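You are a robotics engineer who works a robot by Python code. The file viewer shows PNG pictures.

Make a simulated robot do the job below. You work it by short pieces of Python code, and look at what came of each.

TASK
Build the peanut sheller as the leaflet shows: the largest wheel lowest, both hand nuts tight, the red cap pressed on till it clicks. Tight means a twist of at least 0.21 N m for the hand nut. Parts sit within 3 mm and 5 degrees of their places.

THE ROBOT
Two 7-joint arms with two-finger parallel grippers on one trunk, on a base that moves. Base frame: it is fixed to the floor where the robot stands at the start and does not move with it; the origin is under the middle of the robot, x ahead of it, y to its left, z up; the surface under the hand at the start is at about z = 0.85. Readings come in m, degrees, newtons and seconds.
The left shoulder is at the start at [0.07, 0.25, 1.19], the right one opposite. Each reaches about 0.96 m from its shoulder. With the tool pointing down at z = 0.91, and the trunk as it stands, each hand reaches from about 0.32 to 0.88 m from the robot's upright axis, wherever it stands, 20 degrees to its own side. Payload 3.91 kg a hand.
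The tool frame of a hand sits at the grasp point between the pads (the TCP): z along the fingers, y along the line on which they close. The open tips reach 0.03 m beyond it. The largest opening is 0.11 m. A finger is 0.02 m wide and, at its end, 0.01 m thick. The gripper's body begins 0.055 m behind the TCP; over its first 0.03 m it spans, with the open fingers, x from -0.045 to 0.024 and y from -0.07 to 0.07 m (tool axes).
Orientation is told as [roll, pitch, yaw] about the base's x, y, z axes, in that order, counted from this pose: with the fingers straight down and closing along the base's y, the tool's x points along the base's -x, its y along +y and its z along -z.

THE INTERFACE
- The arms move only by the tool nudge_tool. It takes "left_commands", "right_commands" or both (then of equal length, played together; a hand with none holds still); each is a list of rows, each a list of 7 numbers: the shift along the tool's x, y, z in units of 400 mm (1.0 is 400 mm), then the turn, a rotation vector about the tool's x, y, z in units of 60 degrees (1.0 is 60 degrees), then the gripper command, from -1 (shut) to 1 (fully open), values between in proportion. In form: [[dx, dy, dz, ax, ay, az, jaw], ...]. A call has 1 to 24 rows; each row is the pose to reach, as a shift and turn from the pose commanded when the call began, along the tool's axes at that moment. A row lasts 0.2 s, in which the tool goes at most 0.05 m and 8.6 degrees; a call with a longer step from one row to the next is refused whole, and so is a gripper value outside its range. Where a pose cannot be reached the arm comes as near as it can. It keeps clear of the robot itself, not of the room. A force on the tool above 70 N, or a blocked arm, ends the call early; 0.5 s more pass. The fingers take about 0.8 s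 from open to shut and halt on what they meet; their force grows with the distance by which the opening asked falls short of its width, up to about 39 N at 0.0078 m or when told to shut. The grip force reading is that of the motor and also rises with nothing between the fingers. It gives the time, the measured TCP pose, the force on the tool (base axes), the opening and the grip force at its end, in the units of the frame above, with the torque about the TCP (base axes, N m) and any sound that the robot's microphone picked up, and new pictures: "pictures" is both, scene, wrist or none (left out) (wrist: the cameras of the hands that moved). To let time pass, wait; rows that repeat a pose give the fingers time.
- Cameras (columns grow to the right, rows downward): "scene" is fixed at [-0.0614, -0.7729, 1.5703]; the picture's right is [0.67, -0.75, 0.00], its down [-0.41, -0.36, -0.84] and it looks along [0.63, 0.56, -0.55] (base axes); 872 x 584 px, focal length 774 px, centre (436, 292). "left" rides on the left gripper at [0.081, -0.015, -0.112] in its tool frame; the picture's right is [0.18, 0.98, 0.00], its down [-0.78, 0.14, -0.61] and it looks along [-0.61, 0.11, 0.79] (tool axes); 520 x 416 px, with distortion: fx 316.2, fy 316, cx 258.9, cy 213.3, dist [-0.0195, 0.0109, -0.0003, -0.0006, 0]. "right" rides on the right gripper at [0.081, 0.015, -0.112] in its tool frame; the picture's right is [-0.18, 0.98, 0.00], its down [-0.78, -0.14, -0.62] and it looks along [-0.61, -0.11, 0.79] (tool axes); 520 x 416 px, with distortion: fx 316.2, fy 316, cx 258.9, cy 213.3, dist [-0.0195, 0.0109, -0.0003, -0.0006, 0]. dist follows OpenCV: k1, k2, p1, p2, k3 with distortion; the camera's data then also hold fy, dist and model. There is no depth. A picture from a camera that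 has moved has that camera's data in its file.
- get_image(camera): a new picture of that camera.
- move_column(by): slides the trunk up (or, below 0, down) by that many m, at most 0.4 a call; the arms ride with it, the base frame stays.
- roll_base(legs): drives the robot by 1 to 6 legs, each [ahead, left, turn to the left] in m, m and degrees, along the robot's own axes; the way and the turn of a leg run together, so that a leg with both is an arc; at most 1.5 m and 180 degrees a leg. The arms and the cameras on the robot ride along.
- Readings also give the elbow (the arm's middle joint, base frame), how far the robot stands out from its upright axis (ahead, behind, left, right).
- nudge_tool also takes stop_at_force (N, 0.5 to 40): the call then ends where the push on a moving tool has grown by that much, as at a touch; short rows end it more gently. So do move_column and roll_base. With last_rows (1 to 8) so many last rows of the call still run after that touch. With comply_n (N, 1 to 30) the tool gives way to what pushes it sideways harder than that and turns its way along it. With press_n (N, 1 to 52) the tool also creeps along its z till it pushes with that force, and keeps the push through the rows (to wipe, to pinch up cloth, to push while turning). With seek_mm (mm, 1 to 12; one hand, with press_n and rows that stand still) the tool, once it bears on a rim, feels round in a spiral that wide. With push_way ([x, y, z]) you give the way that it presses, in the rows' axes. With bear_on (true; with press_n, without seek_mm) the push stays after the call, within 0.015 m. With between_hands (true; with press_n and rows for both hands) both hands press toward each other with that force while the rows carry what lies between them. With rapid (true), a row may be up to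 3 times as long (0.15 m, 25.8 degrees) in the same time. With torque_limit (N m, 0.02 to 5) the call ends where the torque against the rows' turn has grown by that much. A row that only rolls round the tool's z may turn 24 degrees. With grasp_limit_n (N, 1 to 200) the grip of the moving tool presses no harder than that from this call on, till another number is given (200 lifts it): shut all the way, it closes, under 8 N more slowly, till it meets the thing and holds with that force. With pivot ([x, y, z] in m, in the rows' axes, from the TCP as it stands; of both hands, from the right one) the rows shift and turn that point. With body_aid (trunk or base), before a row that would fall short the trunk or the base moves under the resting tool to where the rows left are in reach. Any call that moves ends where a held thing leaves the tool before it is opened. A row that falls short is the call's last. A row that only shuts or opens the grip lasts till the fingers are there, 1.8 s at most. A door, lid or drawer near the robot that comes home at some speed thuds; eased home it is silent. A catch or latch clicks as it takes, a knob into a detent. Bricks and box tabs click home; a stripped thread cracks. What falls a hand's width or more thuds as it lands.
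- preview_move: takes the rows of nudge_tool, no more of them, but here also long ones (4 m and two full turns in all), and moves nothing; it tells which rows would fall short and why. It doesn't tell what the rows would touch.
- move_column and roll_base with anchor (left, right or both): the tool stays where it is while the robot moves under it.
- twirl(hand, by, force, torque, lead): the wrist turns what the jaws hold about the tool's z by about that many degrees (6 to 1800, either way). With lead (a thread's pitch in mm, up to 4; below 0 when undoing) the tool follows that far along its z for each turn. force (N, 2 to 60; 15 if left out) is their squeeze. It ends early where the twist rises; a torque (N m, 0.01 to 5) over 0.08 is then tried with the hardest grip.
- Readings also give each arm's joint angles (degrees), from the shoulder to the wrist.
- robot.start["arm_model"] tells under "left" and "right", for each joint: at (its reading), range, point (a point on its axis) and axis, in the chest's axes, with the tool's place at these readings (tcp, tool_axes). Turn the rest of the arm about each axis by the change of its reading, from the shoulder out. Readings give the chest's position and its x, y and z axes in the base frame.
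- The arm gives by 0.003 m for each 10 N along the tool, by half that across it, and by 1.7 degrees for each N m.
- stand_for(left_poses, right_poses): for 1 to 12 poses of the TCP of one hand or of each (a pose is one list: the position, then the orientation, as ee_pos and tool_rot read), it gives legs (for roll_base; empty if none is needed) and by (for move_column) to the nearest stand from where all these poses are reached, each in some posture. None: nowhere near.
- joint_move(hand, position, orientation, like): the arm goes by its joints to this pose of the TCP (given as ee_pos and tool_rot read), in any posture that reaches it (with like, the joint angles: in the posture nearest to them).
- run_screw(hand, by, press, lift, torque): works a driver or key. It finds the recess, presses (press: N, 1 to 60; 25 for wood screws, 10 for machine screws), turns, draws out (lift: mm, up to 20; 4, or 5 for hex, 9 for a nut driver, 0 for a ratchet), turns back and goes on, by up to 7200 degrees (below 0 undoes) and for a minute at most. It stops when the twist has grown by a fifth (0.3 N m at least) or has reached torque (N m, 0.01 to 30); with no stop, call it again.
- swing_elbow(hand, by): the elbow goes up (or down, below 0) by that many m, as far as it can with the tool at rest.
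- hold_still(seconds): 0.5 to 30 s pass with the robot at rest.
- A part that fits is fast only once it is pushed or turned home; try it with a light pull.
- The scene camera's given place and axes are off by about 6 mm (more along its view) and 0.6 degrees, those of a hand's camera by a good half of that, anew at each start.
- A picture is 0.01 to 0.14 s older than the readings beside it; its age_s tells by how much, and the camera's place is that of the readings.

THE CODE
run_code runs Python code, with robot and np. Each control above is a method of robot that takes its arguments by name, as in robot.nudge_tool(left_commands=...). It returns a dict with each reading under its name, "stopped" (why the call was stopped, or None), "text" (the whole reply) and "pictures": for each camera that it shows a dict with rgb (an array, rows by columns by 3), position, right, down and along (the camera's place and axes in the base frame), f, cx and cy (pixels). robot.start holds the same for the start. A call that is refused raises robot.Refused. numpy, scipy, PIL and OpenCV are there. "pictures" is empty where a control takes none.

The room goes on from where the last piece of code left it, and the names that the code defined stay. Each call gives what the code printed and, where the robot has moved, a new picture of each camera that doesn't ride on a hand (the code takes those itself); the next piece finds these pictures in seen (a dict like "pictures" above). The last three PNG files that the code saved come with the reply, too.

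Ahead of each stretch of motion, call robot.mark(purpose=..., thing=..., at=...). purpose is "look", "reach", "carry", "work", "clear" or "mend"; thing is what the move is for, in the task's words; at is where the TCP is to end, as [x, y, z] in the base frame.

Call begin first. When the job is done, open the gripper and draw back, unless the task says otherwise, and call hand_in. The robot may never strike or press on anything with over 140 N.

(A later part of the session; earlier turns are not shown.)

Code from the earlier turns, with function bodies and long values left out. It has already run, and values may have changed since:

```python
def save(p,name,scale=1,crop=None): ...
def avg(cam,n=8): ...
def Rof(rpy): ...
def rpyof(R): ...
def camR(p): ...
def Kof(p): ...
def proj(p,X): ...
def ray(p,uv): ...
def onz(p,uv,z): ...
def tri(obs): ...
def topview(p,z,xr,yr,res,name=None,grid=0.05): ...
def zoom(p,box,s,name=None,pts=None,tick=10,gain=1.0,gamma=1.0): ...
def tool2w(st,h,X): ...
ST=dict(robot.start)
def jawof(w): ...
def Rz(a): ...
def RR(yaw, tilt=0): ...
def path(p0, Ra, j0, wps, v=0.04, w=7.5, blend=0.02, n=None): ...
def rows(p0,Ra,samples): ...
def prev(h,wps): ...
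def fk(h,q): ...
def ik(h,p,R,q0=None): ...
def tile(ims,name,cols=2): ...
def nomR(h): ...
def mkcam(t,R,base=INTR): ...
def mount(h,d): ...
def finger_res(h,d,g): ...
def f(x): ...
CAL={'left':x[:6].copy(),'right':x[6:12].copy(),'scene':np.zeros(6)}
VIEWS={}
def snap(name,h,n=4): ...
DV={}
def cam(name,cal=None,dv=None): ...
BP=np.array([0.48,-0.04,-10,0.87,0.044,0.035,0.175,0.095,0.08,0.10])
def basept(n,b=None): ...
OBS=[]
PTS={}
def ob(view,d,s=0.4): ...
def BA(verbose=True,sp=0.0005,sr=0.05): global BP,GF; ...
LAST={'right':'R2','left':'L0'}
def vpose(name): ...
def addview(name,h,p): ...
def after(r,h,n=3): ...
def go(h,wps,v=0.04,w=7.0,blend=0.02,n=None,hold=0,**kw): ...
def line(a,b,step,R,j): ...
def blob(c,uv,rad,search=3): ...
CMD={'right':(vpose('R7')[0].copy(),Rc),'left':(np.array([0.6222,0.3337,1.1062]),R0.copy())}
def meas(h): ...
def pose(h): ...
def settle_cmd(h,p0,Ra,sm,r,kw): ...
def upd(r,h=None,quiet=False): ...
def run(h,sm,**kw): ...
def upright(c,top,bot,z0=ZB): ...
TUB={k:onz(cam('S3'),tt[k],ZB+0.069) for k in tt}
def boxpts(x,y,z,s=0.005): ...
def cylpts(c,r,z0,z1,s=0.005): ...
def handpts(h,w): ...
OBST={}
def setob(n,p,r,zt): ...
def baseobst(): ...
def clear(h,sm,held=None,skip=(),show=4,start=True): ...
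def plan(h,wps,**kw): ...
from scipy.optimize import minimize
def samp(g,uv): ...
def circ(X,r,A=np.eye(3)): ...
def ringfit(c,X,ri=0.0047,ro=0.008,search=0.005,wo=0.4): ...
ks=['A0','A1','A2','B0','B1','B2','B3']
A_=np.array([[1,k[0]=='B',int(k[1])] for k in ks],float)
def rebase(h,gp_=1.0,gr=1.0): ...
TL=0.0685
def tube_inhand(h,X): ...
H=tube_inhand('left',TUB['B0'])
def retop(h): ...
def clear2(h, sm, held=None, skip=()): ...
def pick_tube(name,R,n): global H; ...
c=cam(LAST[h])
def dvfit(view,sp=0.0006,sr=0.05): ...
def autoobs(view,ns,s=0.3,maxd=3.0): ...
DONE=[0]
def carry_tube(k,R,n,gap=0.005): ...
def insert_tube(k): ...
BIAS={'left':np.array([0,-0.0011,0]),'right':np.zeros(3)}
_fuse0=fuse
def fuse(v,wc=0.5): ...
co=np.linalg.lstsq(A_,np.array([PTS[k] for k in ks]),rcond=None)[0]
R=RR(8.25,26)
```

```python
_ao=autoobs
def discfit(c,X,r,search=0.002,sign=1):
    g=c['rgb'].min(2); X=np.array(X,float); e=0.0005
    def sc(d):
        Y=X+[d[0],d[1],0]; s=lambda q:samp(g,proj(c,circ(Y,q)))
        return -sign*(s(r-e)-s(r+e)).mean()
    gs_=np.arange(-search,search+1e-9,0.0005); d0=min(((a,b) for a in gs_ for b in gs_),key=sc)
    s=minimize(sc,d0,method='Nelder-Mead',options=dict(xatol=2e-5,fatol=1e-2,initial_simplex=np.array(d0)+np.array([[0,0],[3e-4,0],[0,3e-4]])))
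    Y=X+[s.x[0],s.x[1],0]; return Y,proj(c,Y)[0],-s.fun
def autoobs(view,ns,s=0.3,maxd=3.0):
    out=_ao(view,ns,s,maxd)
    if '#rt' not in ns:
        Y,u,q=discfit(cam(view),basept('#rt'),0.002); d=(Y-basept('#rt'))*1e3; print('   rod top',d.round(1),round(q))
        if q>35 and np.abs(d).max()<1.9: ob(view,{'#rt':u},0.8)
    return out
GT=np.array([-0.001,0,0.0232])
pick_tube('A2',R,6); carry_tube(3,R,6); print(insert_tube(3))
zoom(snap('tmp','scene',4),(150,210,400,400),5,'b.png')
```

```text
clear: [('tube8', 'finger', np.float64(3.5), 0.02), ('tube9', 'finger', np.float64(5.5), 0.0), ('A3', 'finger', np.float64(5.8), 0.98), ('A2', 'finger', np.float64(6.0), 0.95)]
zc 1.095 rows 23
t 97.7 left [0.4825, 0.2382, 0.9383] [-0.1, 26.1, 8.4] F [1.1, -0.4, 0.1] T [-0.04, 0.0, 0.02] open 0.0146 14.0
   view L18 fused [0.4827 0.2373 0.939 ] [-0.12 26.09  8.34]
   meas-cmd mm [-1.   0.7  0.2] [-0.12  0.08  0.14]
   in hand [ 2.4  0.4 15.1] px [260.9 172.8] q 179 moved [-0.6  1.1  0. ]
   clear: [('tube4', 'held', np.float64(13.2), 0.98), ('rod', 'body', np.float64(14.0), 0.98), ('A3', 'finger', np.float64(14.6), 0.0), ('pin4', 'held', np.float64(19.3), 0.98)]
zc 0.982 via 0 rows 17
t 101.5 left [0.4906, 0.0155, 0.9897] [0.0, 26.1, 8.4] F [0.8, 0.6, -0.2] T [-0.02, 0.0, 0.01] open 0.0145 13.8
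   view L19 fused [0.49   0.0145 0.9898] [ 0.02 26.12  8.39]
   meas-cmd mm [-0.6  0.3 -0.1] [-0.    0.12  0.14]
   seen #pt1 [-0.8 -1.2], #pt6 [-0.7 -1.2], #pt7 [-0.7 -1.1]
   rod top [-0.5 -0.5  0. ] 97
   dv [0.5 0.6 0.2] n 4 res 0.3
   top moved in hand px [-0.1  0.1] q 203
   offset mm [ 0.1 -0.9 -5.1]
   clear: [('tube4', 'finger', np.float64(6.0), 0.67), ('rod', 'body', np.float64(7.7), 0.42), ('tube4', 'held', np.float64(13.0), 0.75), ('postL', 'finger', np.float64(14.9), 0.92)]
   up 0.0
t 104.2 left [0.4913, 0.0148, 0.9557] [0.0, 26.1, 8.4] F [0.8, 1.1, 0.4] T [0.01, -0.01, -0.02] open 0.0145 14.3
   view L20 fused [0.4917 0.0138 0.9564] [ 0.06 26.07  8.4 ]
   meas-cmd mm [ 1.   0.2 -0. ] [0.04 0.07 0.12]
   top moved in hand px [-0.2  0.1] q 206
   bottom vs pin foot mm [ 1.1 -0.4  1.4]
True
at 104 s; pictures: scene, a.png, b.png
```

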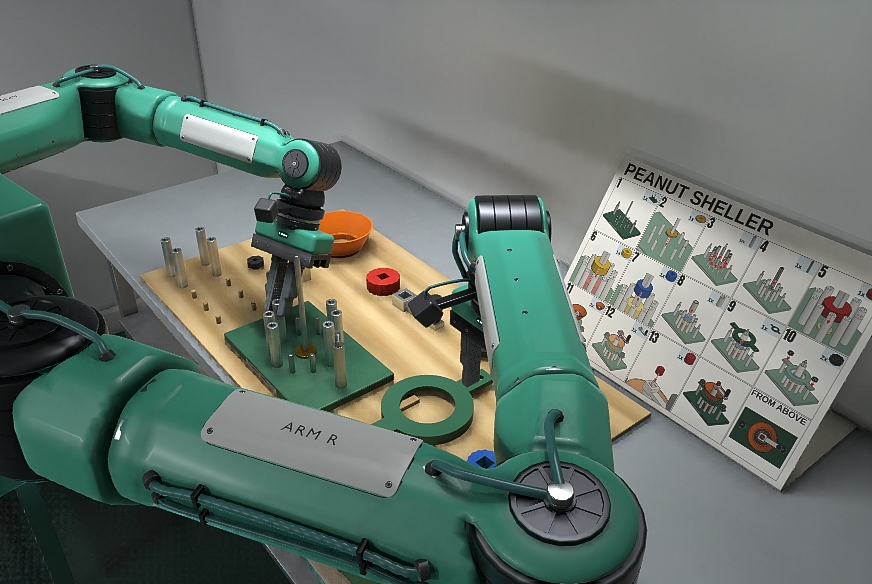

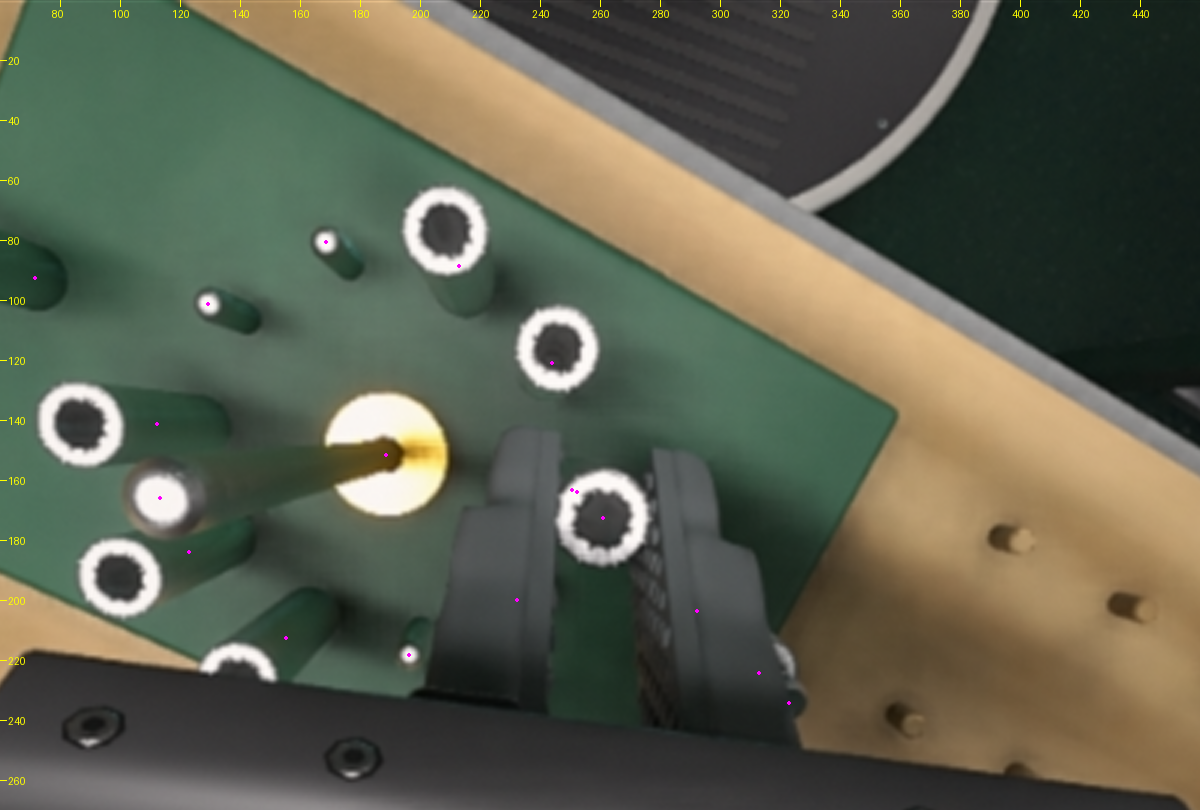

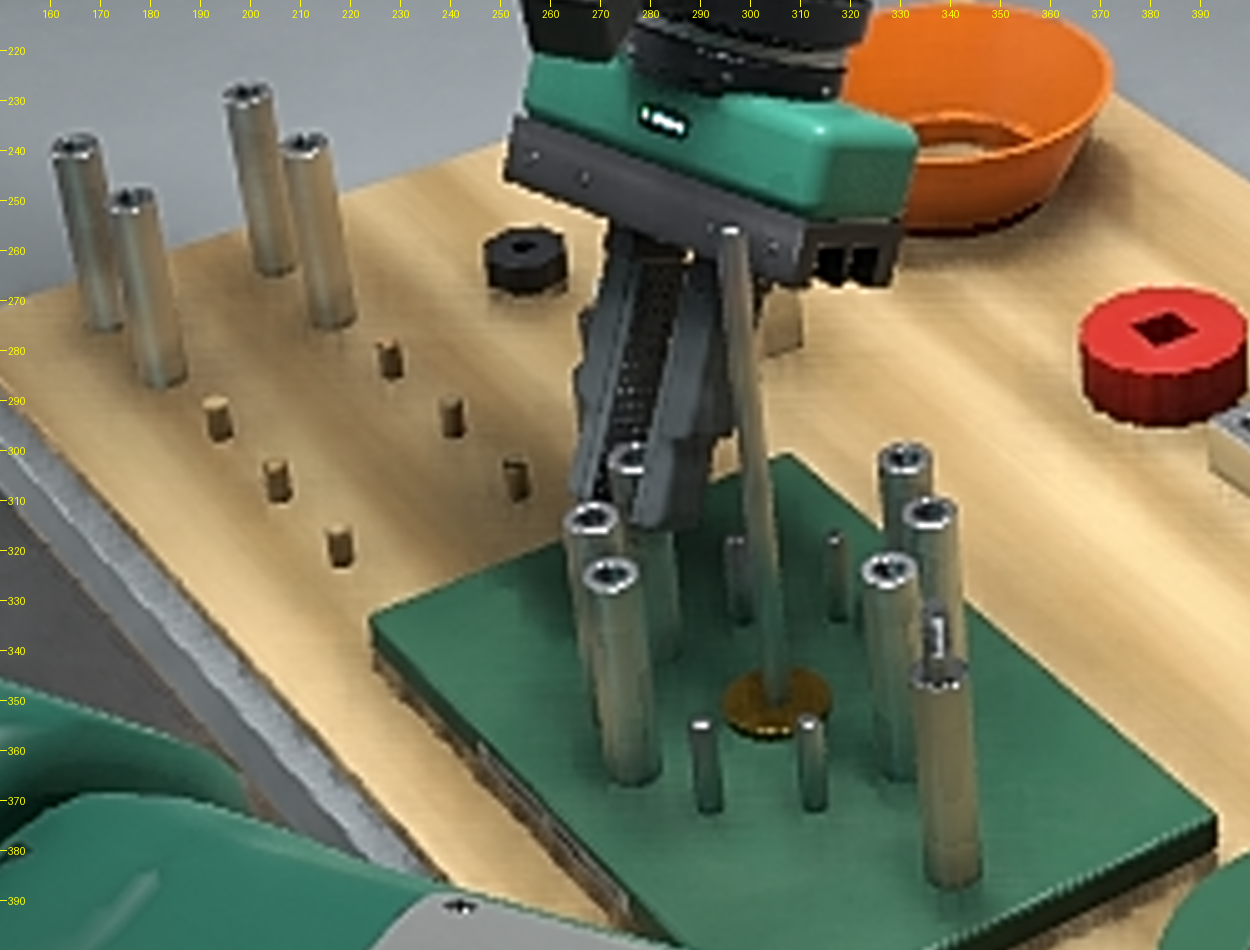

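```python
_run0=run
def run(h,sm,**kw):
    p0,Ra=pose(h); t=robot.preview_move(**{h+'_commands':rows(p0,Ra,sm)})['text']
    if t!='every row is in reach': print(t); assert kw.pop('force',False)
    kw.pop('force',None)
    r=_run0(h,sm,**kw); print('   q',ST[h+'_joint angles']); return r
for k in TUB: TUB[k]=TUB[k]+[0,0.0004,0]
R=RR(-27.75,26)
pick_tube('A3',R,7); carry_tube(7,R,7); print(insert_tube(7))
zoom(snap('tmp','scene',4),(150,210,400,400),5,'b.png')
```

```text
clear: [('tube3', 'finger', np.float64(2.4), 0.02), ('A3', 'finger', np.float64(5.7), 0.98), ('tube4', 'finger', np.float64(7.2), 0.0), ('rod', 'body', np.float64(8.3), 0.0)]
zc 1.025 rows 20
t 109.7 left [0.4904, 0.2784, 0.938] [-0.2, 26.1, -27.8] F [-1.0, -0.6, 0.1] T [-0.06, 0.06, 0.03] open 0.0146 14.2
   view L21 fused [0.4906 0.2774 0.9381] [ -0.14  25.95 -27.86]
   meas-cmd mm [-0.   0.7 -0.7] [-0.13  0.02 -0.05]
   q [95.2, 47.8, -107.9, 106.1, 102.3, -98.0, 29.3]
   in hand [ 1.7  0.3 13.7] px [260.4 175.3] q 86 moved [1.6 0.2 0. ]
   clear: [('rod', 'body', np.float64(12.7), 0.98), ('tube8', 'held', np.float64(13.2), 0.89), ('A4', 'finger', np.float64(17.0), 0.0), ('rod', 'finger', np.float64(17.8), 0.82)]
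zc 0.982 via 1 rows 22
t 114.4 left [0.4749, -0.0782, 0.988] [-0.2, 26.1, -27.8] F [0.1, 0.7, -0.1] T [0.01, 0.02, -0.03] open 0.0145 14.4
   view L22 fused [ 0.4745 -0.0797  0.9888] [ -0.19  26.03 -27.8 ]
   meas-cmd mm [ 1.6  0.8 -0.2] [-0.13  0.11  0.04]
   q [100.8, 0.6, -106.5, 84.2, 123.1, -91.2, 50.1]
   seen #pt1 [ 0.1 -0. ], #pt2 [-0.1  0.1], #pt6 [-0.   0.4], #stR [ 0.3 -1.2]
   rod top [ 0.3 -1.2  0. ] 43
   dv [-0.1  0.   0.7] n 5 res 2.1
   top moved in hand px [-0.3  0.8] q 184
   offset mm [-1.6 -0.4 -5.5]
   clear: [('tube8', 'finger', np.float64(5.6), 0.92), ('rod', 'body', np.float64(5.7), 0.42), ('studR', 'finger', np.float64(13.7), 0.92), ('tube8', 'held', np.float64(13.8), 0.0)]
   up 0.0
t 117.1 left [0.4731, -0.0791, 0.957] [-0.2, 25.8, -27.8] F [1.2, -2.4, -0.1] T [-0.08, -0.06, 0.01] open 0.0145 14.0
   view L23 fused [ 0.4725 -0.0796  0.9563] [ -0.21  25.76 -27.83]
   meas-cmd mm [0.8 1.1 0.9] [-0.28 -0.12  0.02]
   q [98.3, 0.2, -108.7, 84.2, 120.9, -88.4, 49.8]
   top moved in hand px [-0.3  0.8] q 193
   bottom vs pin foot mm [0.1 0.4 2.2]
True
at 117 s; pictures: scene, a.png, b.png
```

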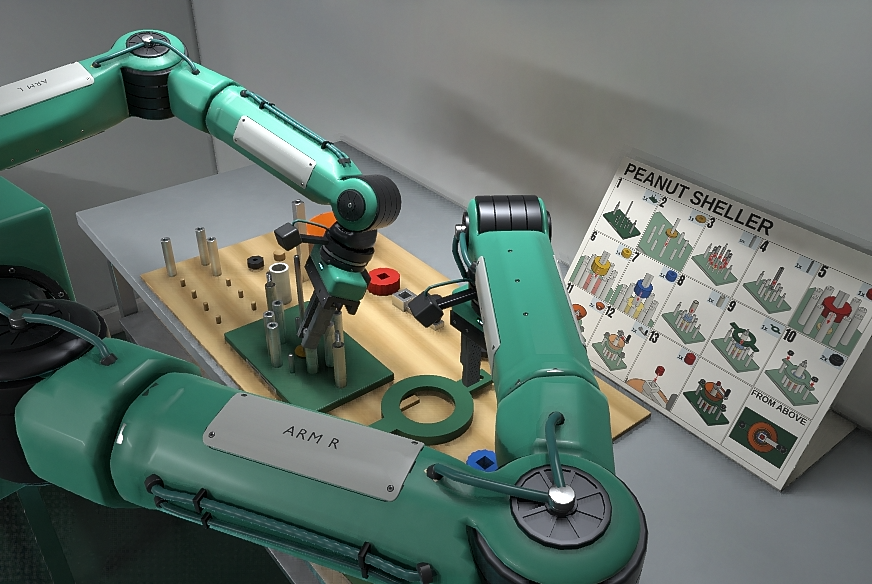

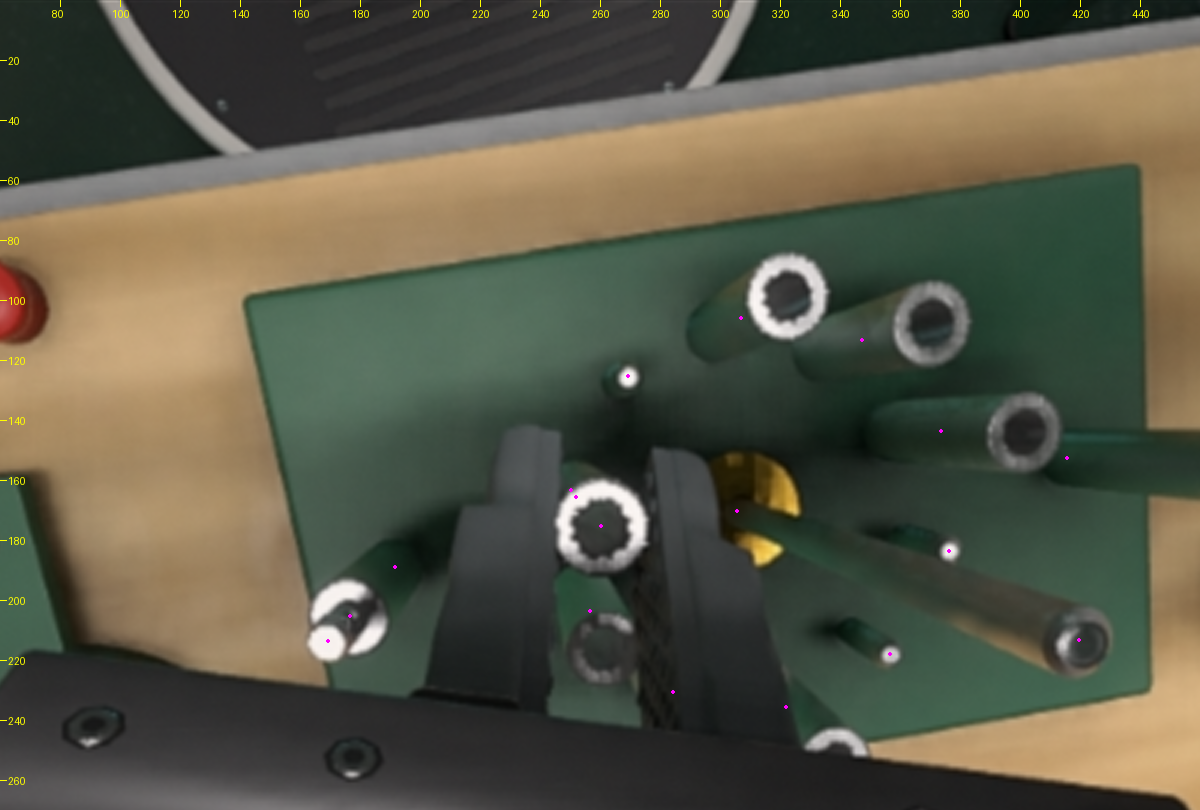

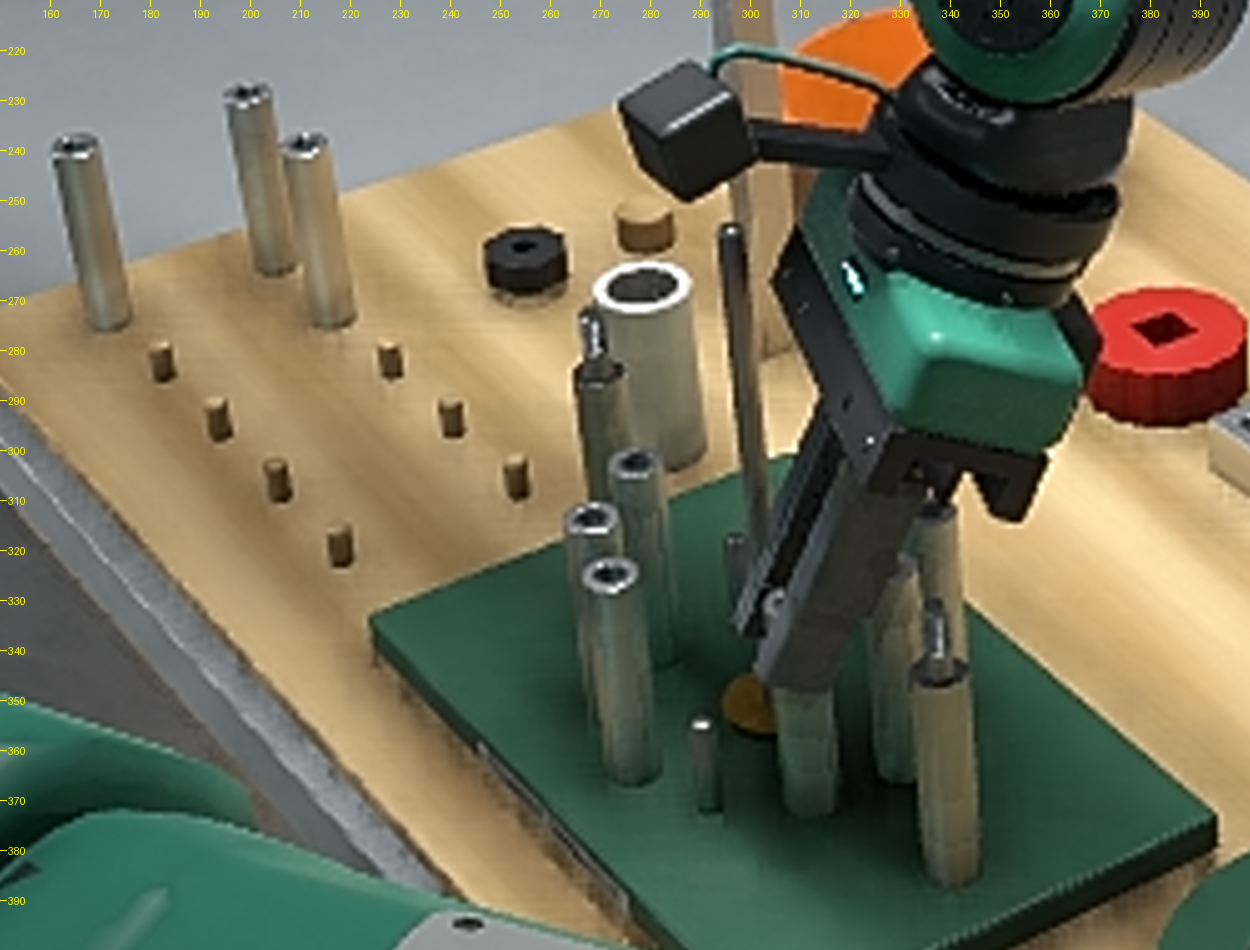

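```python
def leave(h,zc):
    p0,Ra=pose(h); lean=-(Ra[:,2]*[1,1,0]); lean/=np.linalg.norm(lean)
    return [(p0+lean*0.004+[0,0,0.025],Ra),(np.r_[(p0+lean*0.010)[:2],zc],Ra)]
def pick_tube(name,R,n):
    global H
    h='left'; rebase(h,0.4,0.3); p0,Ra=pose(h); g=TUB[name]-[0,0,0.009]-R@GT
    j1=jawof(0.025); j2=jawof(0.032)
    for zc in np.arange(1.025,1.12,0.01):
        sm=[(p0,Ra,j1)]+path(p0,Ra,j1,leave(h,zc)+[(np.r_[g[:2],min(zc,1.04)],R,j2),(g+[0,0,0.032],R)],v=0.04,blend=0.025)
        sm+=line(g+[0,0,0.032],g+[0,0,0.012],0.007,R,j2)+line(g+[0,0,0.012],g,0.004,R,jawof(0.028))
        if clear(h,sm[4:-7],show=0,start=False)>0.011: break
    d=clear(h,sm); sm+=[(g,R,-1.0)]; print('zc',round(zc,3),'rows',len(sm)); assert d>0.002
    robot.mark(purpose='reach',thing='roller %d'%n,at=list(map(float,g)))
    r=run(h,sm,grasp_limit_n=15); assert not r['stopped'] and 0.013<ST['left_opening']<0.018
    H=tube_inhand(h,TUB[name]); del OBST[name]
GT=np.array([-0.0005,0,0.0232])
pick_tube('B3',R,8); carry_tube(2,R,8); print(insert_tube(2))
zoom(snap('tmp','scene',4),(150,210,400,400),5,'b.png')
```

```text
clear: [('tube7', 'finger', np.float64(2.9), 0.02), ('B3', 'finger', np.float64(5.6), 0.95), ('rod', 'body', np.float64(5.8), 0.0), ('tube8', 'finger', np.float64(5.9), 0.0)]
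zc 1.095 rows 24
t 123.5 left [0.5523, 0.2665, 0.94] [-0.1, 25.9, -27.6] F [1.1, -0.5, -0.5] T [-0.02, -0.1, 0.01] open 0.0145 13.8
   view L24 fused [0.5516 0.2648 0.9401] [ -0.05  25.87 -27.7 ]
   meas-cmd mm [-0.4 -1.1  1.5] [-0.1  -0.09  0.07]
   q [99.1, 39.7, -113.9, 93.7, 106.2, -95.4, 22.8]
   in hand [ 3.2  0.3 16.7] px [260.8 169.7] q 144 moved [-0.7 -0.7  0. ]
   clear: [('tube3', 'held', np.float64(13.2), 0.87), ('rod', 'body', np.float64(15.9), 0.98), ('studL', 'held', np.float64(16.0), 0.71), ('B4', 'finger', np.float64(17.0), 0.0)]
zc 0.982 via 0 rows 18
t 127.6 left [0.5189, 0.0045, 0.9897] [0.1, 26.1, -27.5] F [-0.5, 0.2, -0.5] T [0.01, 0.02, 0.05] open 0.0145 14.3
   view L25 fused [0.519  0.0028 0.9904] [  0.08  26.04 -27.59]
   meas-cmd mm [-1.2 -0.5 -0.6] [0.08 0.01 0.13]
   q [100.6, 10.3, -107.3, 85.9, 119.7, -94.4, 43.3]
   seen #pt6 [0.9 0.2]
   rod top [0.5 0.4 0. ] 102
   dv [-0.4 -0.4  0. ] n 2 res 0.4
   top moved in hand px [-0.2  0.3] q 212
   offset mm [ 1.5  1.  -4.4]
   clear: [('tube3', 'finger', np.float64(8.1), 0.67), ('rod', 'body', np.float64(10.0), 0.42), ('tube3', 'held', np.float64(13.6), 0.0), ('pin1', 'held', np.float64(18.3), 0.75)]
   up 0.0
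t 130.3 left [0.5202, 0.005, 0.9579] [0.1, 26.2, -27.5] F [-0.8, -0.5, 0.0] T [0.01, 0.03, 0.0] open 0.0145 13.7
   view L26 fused [0.5205 0.0034 0.9586] [ -0.01  26.16 -27.61]
   meas-cmd mm [-0.7 -0.6  0.9] [0.06 0.15 0.14]
   q [98.6, 9.8, -109.4, 85.1, 118.3, -92.0, 42.3]
   top moved in hand px [-0.1  0.3] q 185
   bottom vs pin foot mm [0.2 0.  2.6]
True
at 130 s; pictures: scene, a.png, b.png
```

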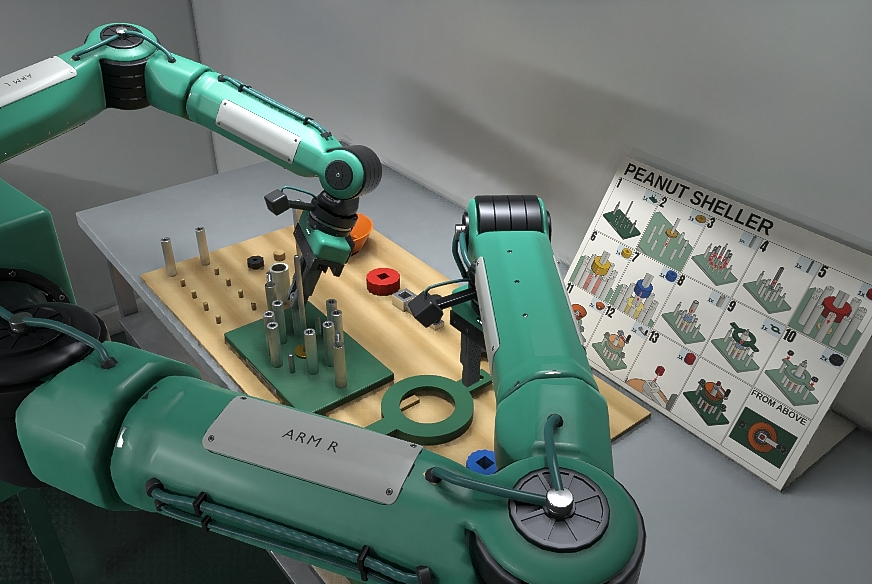

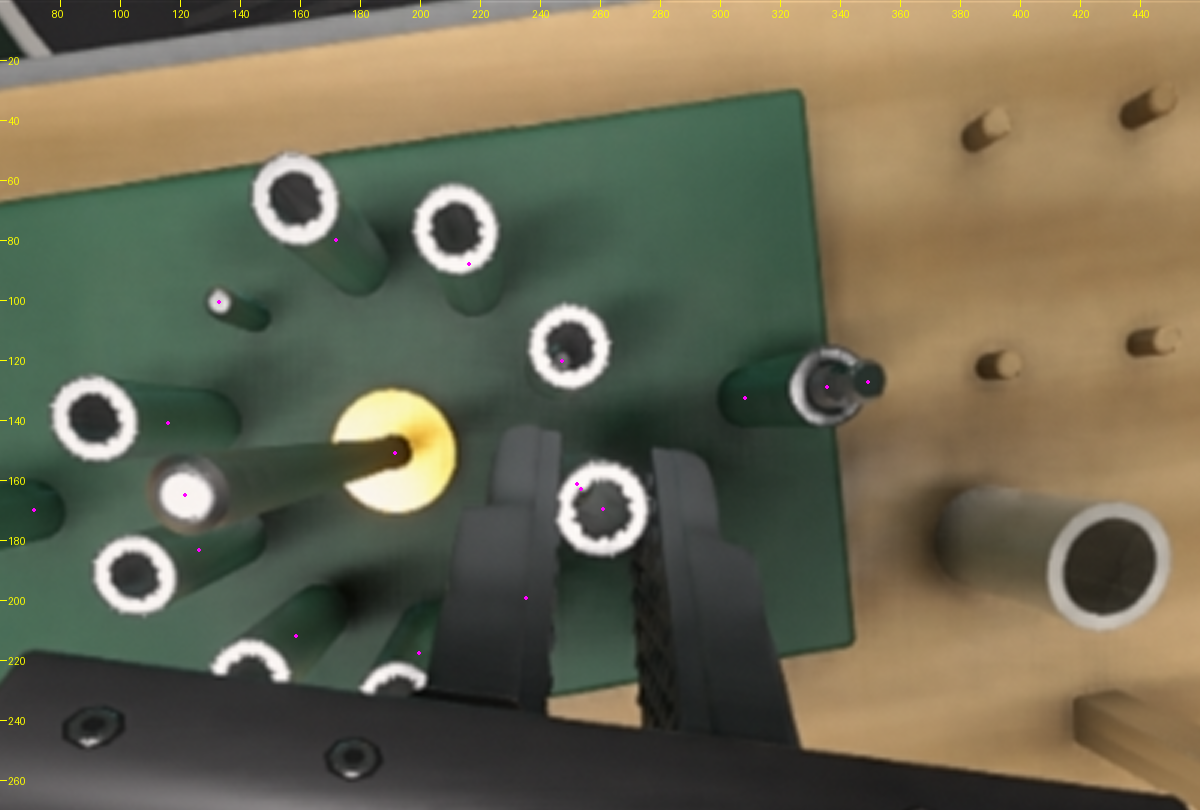

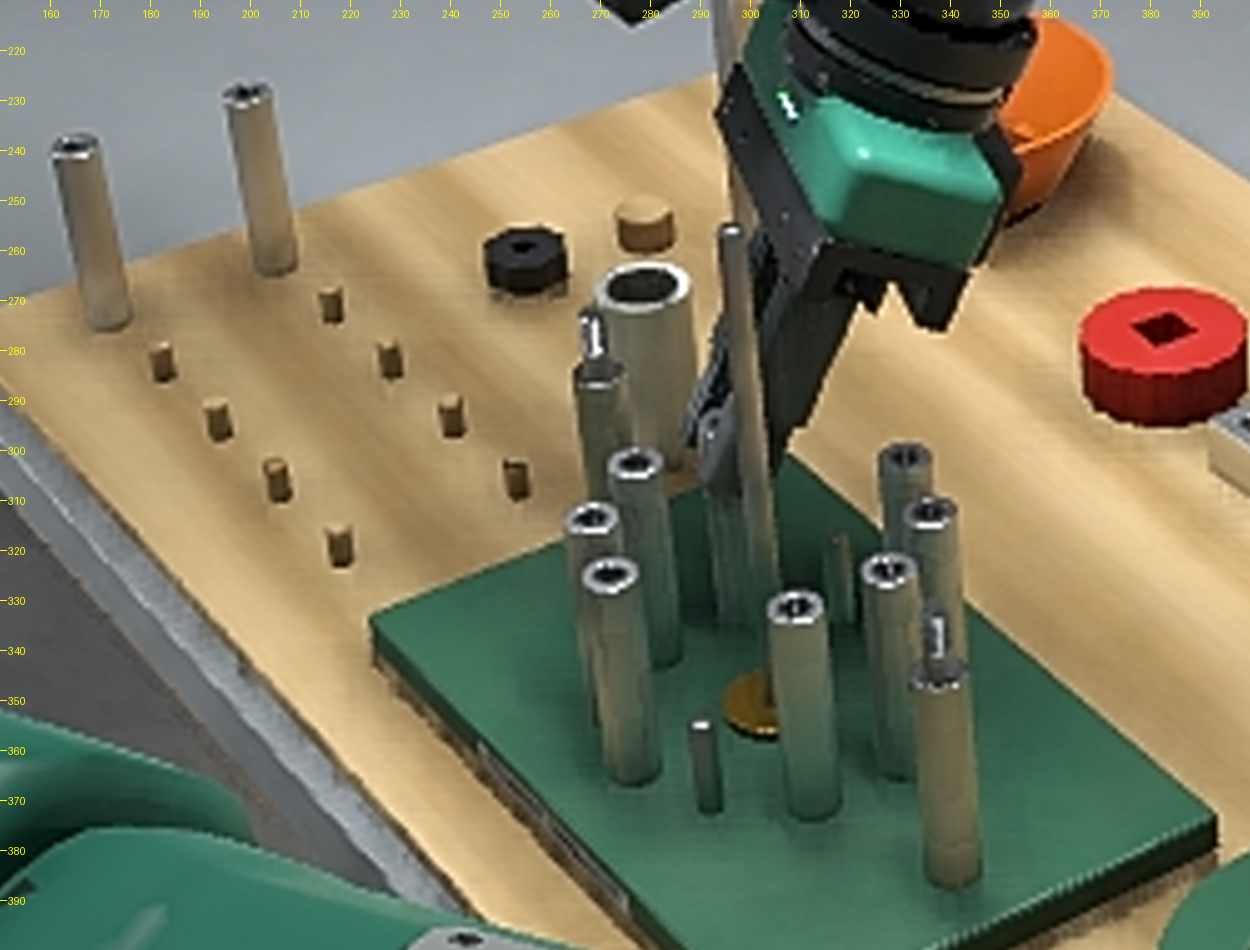

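```python
def reg_tubes(view,ks_):
    c=cam(view)
    for k in ks_:
        X=basept('#pb%d'%k)+[0,0,0.069]; Y,u,q=ringfit(c,X,search=0.002)
        print('T%d'%k,((Y-X)*1e3).round(1),round(q),end='; ')
        if q>120: PTS['T%d'%k]=Y
    print()
reg_tubes('L19',[4,5,8,9]); reg_tubes('L25',[3,4,5,7,8])
_ao2=autoobs
def autoobs(view,ns,s=0.3,maxd=3.0):
    out=_ao2(view,ns,s,maxd); c=cam(view)
    for k in range(10):
        n='T%d'%k
        if n in PTS:
            Y,u,q=ringfit(c,PTS[n],search=0.002); d=(Y-PTS[n])*1e3
            if q>110 and np.abs(d).max()<2: ob(view,{n:u},0.6); print('  ',n,d.round(1),round(q),end=';')
    print(); return out
R=RR(-63.75,26); GT=np.array([-0.001,0,0.0232])
pick_tube('A4',R,9); carry_tube(6,R,9); print(insert_tube(6))
zoom(snap('tmp','scene',4),(150,210,400,400),5,'b.png')
```

```text
T4 [-0.1 -0.5  0. ] 212; T5 [-0.1 -0.3  0. ] 210; T8 [ 0.2 -0.2  0. ] 212; T9 [ 0.3 -0.5  0. ] 215; 
T3 [-0.3 -0.3  0. ] 214; T4 [-0.2 -0.6  0. ] 223; T5 [-0.1 -0.3  0. ] 210; T7 [-0.5  0.1  0. ] 220; T8 [ 0.  -0.1  0. ] 210; 
   clear: [('tube2', 'finger', np.float64(3.1), 0.0), ('A4', 'finger', np.float64(5.8), 0.98), ('tube3', 'finger', np.float64(8.2), 0.0), ('rod', 'body', np.float64(10.0), 0.0)]
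zc 1.025 rows 21
t 136.0 left [0.4943, 0.318, 0.9373] [0.1, 25.9, -63.7] F [0.3, 1.0, 0.0] T [0.04, -0.04, -0.01] open 0.015 14.5
   view L27 fused [0.494  0.317  0.9384] [  0.06  25.93 -63.79]
   meas-cmd mm [-0.5 -1.1 -0.4] [-0.04 -0.08 -0.07]
   q [102.4, 49.0, -117.6, 112.5, 89.5, -96.0, -2.2]
   in hand [ 2.6  0.2 14.5] px [260.5 173. ] q 202 moved [-0.  -1.5  0. ]
   clear: [('tube7', 'held', np.float64(13.2), 0.99), ('rod', 'finger', np.float64(13.3), 0.82), ('tube5', 'held', np.float64(13.3), 0.9), ('rod', 'body', np.float64(13.6), 0.99)]
zc 0.982 via 0 rows 22
t 140.6 left [0.4483, -0.0622, 0.9878] [0.0, 26.0, -63.8] F [-0.3, -0.2, -1.2] T [0.01, 0.02, -0.05] open 0.015 13.9
   view L28 fused [ 0.4496 -0.0639  0.9884] [  0.03  25.98 -63.83]
   meas-cmd mm [ 0.2 -0.7 -0.9] [-0.01 -0.04 -0.09]
   q [105.2, -2.4, -109.3, 92.0, 116.0, -93.8, 23.8]
   seen #pt1 [0.1 1.5], #stL [-1.4 -0.1]
   rod top [ 0.7 -0.7  0. ] 56
   T3 [ 1.2 -0.5  0. ] 218;   T4 [ 1.1 -0.5  0. ] 167;
   dv [-0.5  0.6 -0. ] n 5 res 1.8
   top moved in hand px [ 2.9 -2.1] q 18
   offset mm [-0.3 -1.7 -4. ]
   clear: [('tube7', 'finger', np.float64(2.6), 0.92), ('tube5', 'finger', np.float64(7.3), 0.67), ('rod', 'body', np.float64(9.0), 0.42), ('tube7', 'held', np.float64(12.2), 0.75)]
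   up 0.0
t 143.3 left [0.4482, -0.0632, 0.9555] [0.3, 26.1, -63.7] F [0.9, 2.1, 0.5] T [0.15, -0.04, 0.02] open 0.015 14.4
   view L29 fused [ 0.4495 -0.0645  0.956 ] [  0.3   26.1  -63.71]
   meas-cmd mm [ 0.5  0.4 -0.1] [ 0.21 -0.19 -0.09]
   q [102.3, -3.3, -111.1, 91.3, 113.5, -92.2, 24.3]
   top moved in hand px [ 2.5 -2.1] q 30
   bottom vs pin foot mm [0.8 0.6 1.6]
True
at 143 s; pictures: scene, a.png, b.png
```

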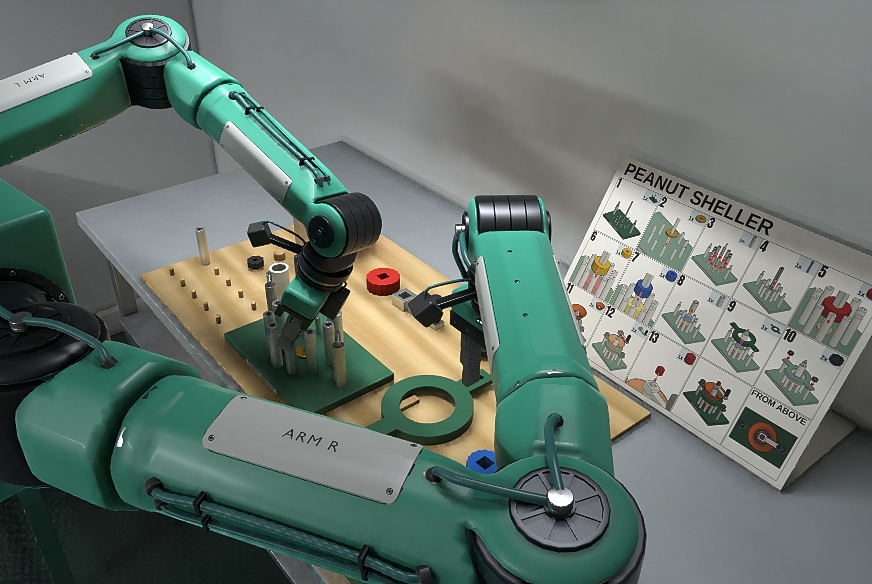

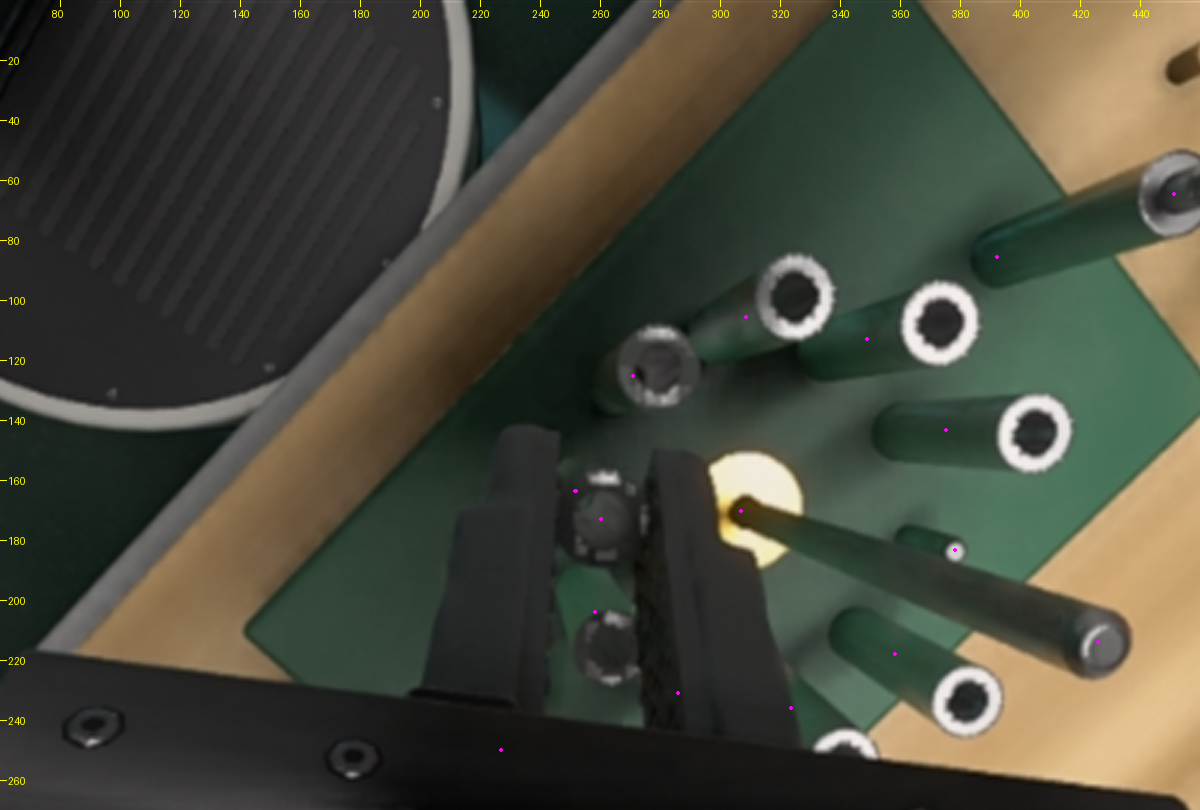

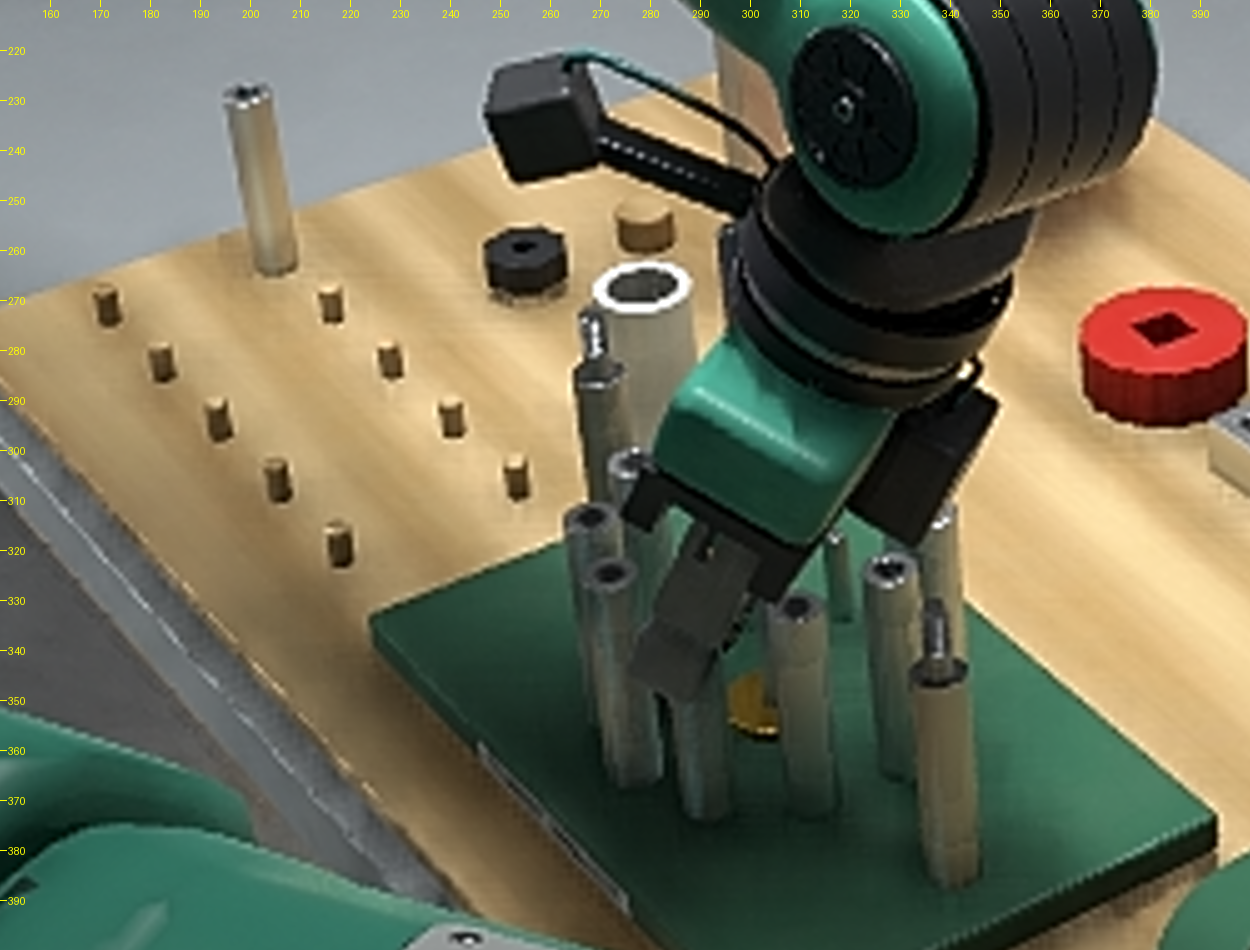

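```python
def retop(h):
    pm,Rm=meas(h); Y,u,q=ringfit(cam(LAST[h]),pm+Rm@H['top'],search=0.002)
    print('   top moved in hand px',(u-H['u']).round(1),'q',round(q))
    if q<80: Y=pm+Rm@H['top']
    return Y+Rm@H['ax']*TL
reg_tubes('L28',[2,9]); OBS[:]=[o for o in OBS if not(o[0] in('L28','L22') and o[1].startswith('#st'))]
pick_tube('B4',R,10)
c=cam(LAST['left']); zoom(c,(170,100,350,240),4,'c.png',pts=[H['u']])
carry_tube(1,R,10)
```

```text
T2 [1.  0.2 0. ] 206; T9 [ 0.6 -0.7  0. ] 72; 
   clear: [('rod', 'finger', np.float64(-2.9), 0.16), ('tube6', 'finger', np.float64(2.6), 0.0), ('tube7', 'finger', np.float64(2.8), 0.0), ('B4', 'finger', np.float64(5.8), 0.98)]
zc 1.025 rows 22
Traceback (most recent call last):
  File "code42", line 8, in <module>
    pick_tube('B4',R,10)
    ~~~~~~~~~^^^^^^^^^^^
  File "code40", line 13, in pick_tube
    d=clear(h,sm); sm+=[(g,R,-1.0)]; print('zc',round(zc,3),'rows',len(sm)); assert d>0.002
                                                                                    ^^^^^^^
AssertionError
at 143 s; pictures: none, as the robot has not moved
```

```python
def pick_tube(name,R,n):
    global H
    h='left'; p0,Ra=pose(h); g=TUB[name]-[0,0,0.009]-R@GT
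    j1=jawof(0.025); j2=jawof(0.032)
    for zc in np.arange(1.025,1.12,0.01):
        sm=[(p0,Ra,j1)]+path(p0,Ra,j1,leave(h,zc)+[(np.r_[g[:2],min(zc,1.04)],R,j2),(g+[0,0,0.032],R)],v=0.043,blend=0.025)
        sm+=line(g+[0,0,0.032],g+[0,0,0.012],0.007,R,j2)+line(g+[0,0,0.012],g,0.004,R,jawof(0.028))
        if clear(h,sm[2:-7],show=0,start=False,skip=[('rod','body')]+['tube%d'%i for i in range(10)])>0.012: break
    d=clear(h,sm); sm+=[(g,R,-1.0)]; print('zc',round(zc,3),'rows',len(sm)); assert d>0.002
    robot.mark(purpose='reach',thing='roller %d'%n,at=list(map(float,g)))
    r=run(h,sm,grasp_limit_n=15); assert not r['stopped'] and 0.013<ST['left_opening']<0.018
    H=tube_inhand(h,TUB[name]); del OBST[name]
TUB['B4']=TUB['B4']+[0,-0.001,0]
pick_tube('B4',R,10)
c=cam(LAST['left']); zoom(c,(170,100,350,240),4,'c.png',pts=[H['u']])
carry_tube(1,R,10)
```

```text
clear: [('tube6', 'finger', np.float64(2.6), 0.0), ('tube7', 'finger', np.float64(2.8), 0.0), ('B4', 'finger', np.float64(5.7), 0.96), ('tube5', 'finger', np.float64(7.4), 0.0)]
zc 1.085 rows 23
t 149.2 left [0.5554, 0.3086, 0.9377] [-0.3, 26.0, -63.8] F [-0.6, -0.6, 0.1] T [-0.01, 0.0, 0.03] open 0.0151 12.6
   view L30 fused [0.5553 0.308  0.9379] [ -0.28  26.06 -63.86]
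   meas-cmd mm [-0.2  1.5 -0.9] [-0.06  0.25  0.01]
   q [103.6, 41.7, -120.1, 100.3, 92.9, -93.5, -8.4]
   in hand [ 3.   0.2 14.2] px [260.6 172.7] q 219 moved [0.1 1.2 0. ]
   clear: [('tube0', 'held', np.float64(13.1), 0.98), ('tube2', 'held', np.float64(13.1), 0.98), ('rod', 'body', np.float64(13.2), 0.98), ('pin2', 'held', np.float64(19.3), 0.98)]
zc 0.982 via 0 rows 20
t 153.7 left [0.5372, -0.0193, 0.9879] [-0.3, 26.2, -63.7] F [-0.2, -0.2, 0.3] T [0.04, 0.0, -0.01] open 0.015 13.1
   view L31 fused [ 0.5372 -0.0207  0.9884] [ -0.22  26.1  -63.78]
   meas-cmd mm [ 1.8  0.3 -0.4] [-0.    0.22  0.07]
   q [102.8, 2.3, -110.5, 82.6, 111.2, -97.8, 11.4]
   seen 
   rod top [ 1.8 -1.5  0. ] 93
   T2 [ 0.5 -1.3  0. ] 135;   T3 [ 1.3 -1.2  0. ] 194;   T4 [ 1.2 -1.2  0. ] 196;   T5 [ 1.1 -1.3  0. ] 173;   T7 [ 1.2 -1.4  0. ] 192;
   dv [-1.2  1.2  0.1] n 6 res 1.8
at 154 s; pictures: scene, c.png, a.png
```

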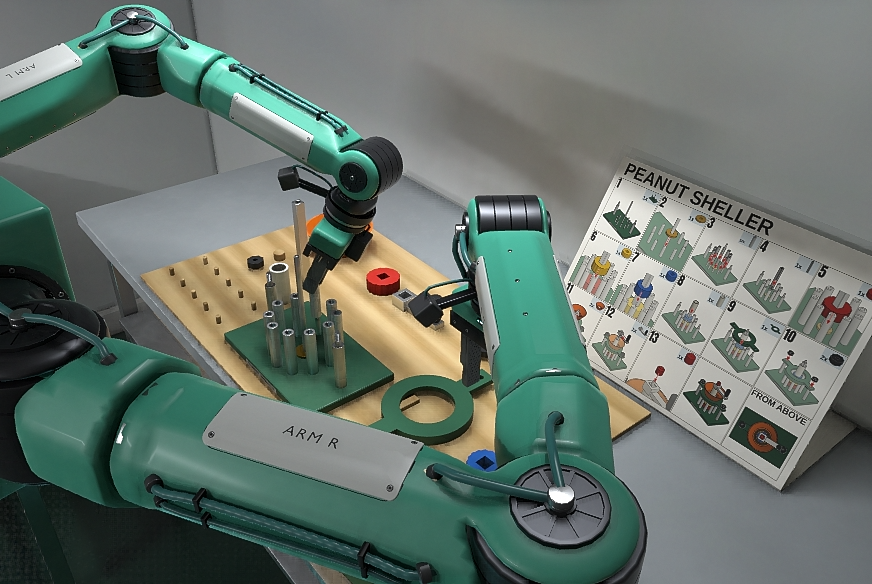

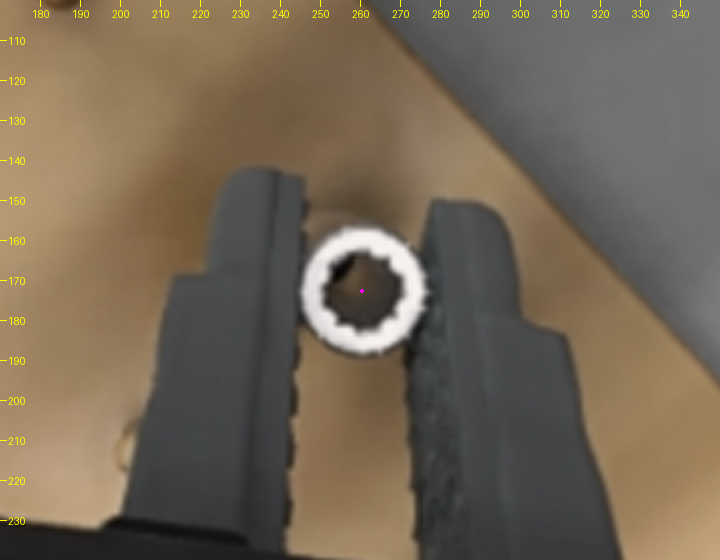

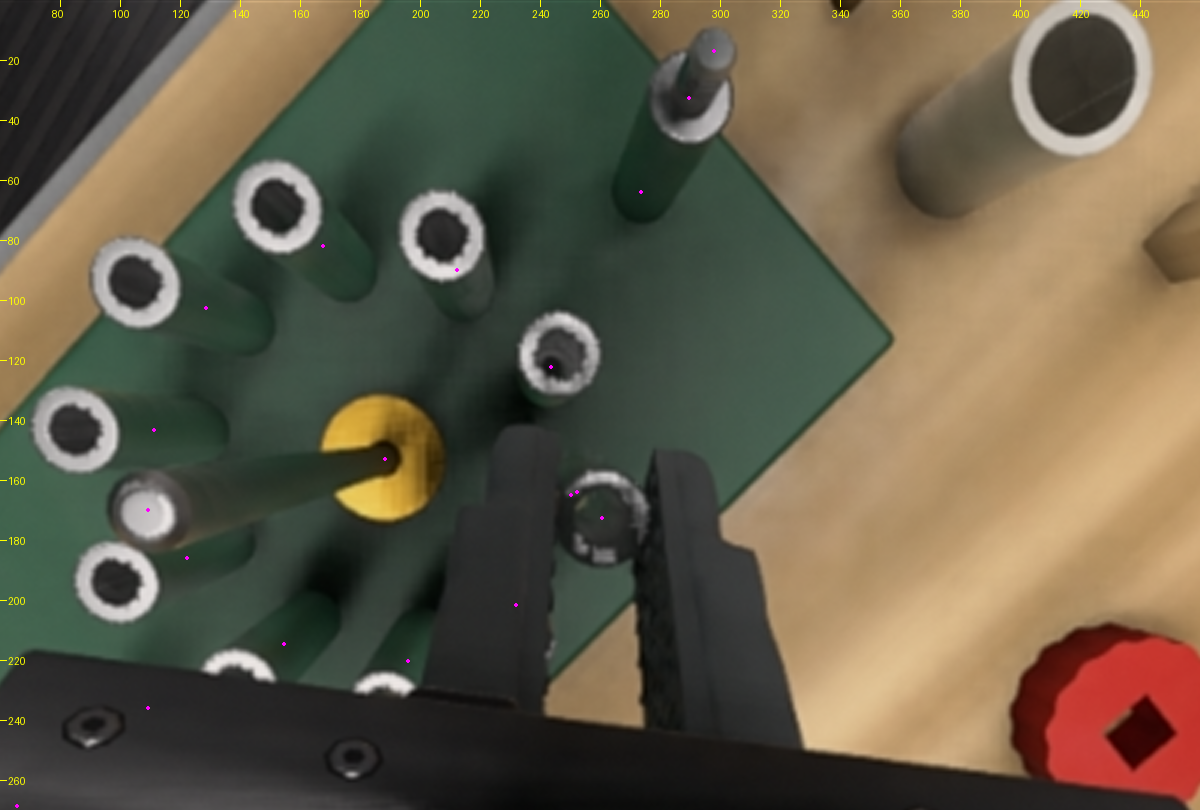

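```python
print(insert_tube(1))
zoom(snap('tmp','scene',4),(150,190,400,400),5,'b.png')
OBS[:]=[o for o in OBS if not(o[0]=='L22' and o[1]=='#rt')]
zoom(cam('L1'),(45,140,155,200),11,'a.png')
zoom(cam('L31'),(385,195,505,275),10,'c.png')
```

```text
top moved in hand px [ 0.  -2.6] q 39
   offset mm [-0.3 -1.6 -4.7]
   clear: [('tube0', 'finger', np.float64(2.6), 0.92), ('tube2', 'finger', np.float64(6.9), 0.67), ('rod', 'body', np.float64(8.8), 0.42), ('tube0', 'held', np.float64(12.0), 0.75)]
   up 0.0
t 156.1 left [0.5342, -0.0211, 0.9663] [0.3, 26.1, -63.7] F [1.2, 0.4, 0.4] T [0.02, -0.06, 0.01] open 0.015 12.5
    ["stopped in row 10 (left hand): the force on the tool changed by as much as was asked; the commanded pose now lies on the row's line, as far along as the tool got"]
   view L32 fused [ 0.5343 -0.022   0.9671] [  0.27  25.97 -63.66]
   meas-cmd mm [-1.   0.1  0. ] [ 0.08 -0.23 -0.03]
   q [101.0, 1.7, -111.2, 82.5, 109.5, -96.6, 12.1]
   top moved in hand px [ 1.7 -2.3] q 48
   bottom vs pin foot mm [-0.8 -0.9 13.1]
False
at 156 s; pictures: scene, b.png, a.png, c.png
```

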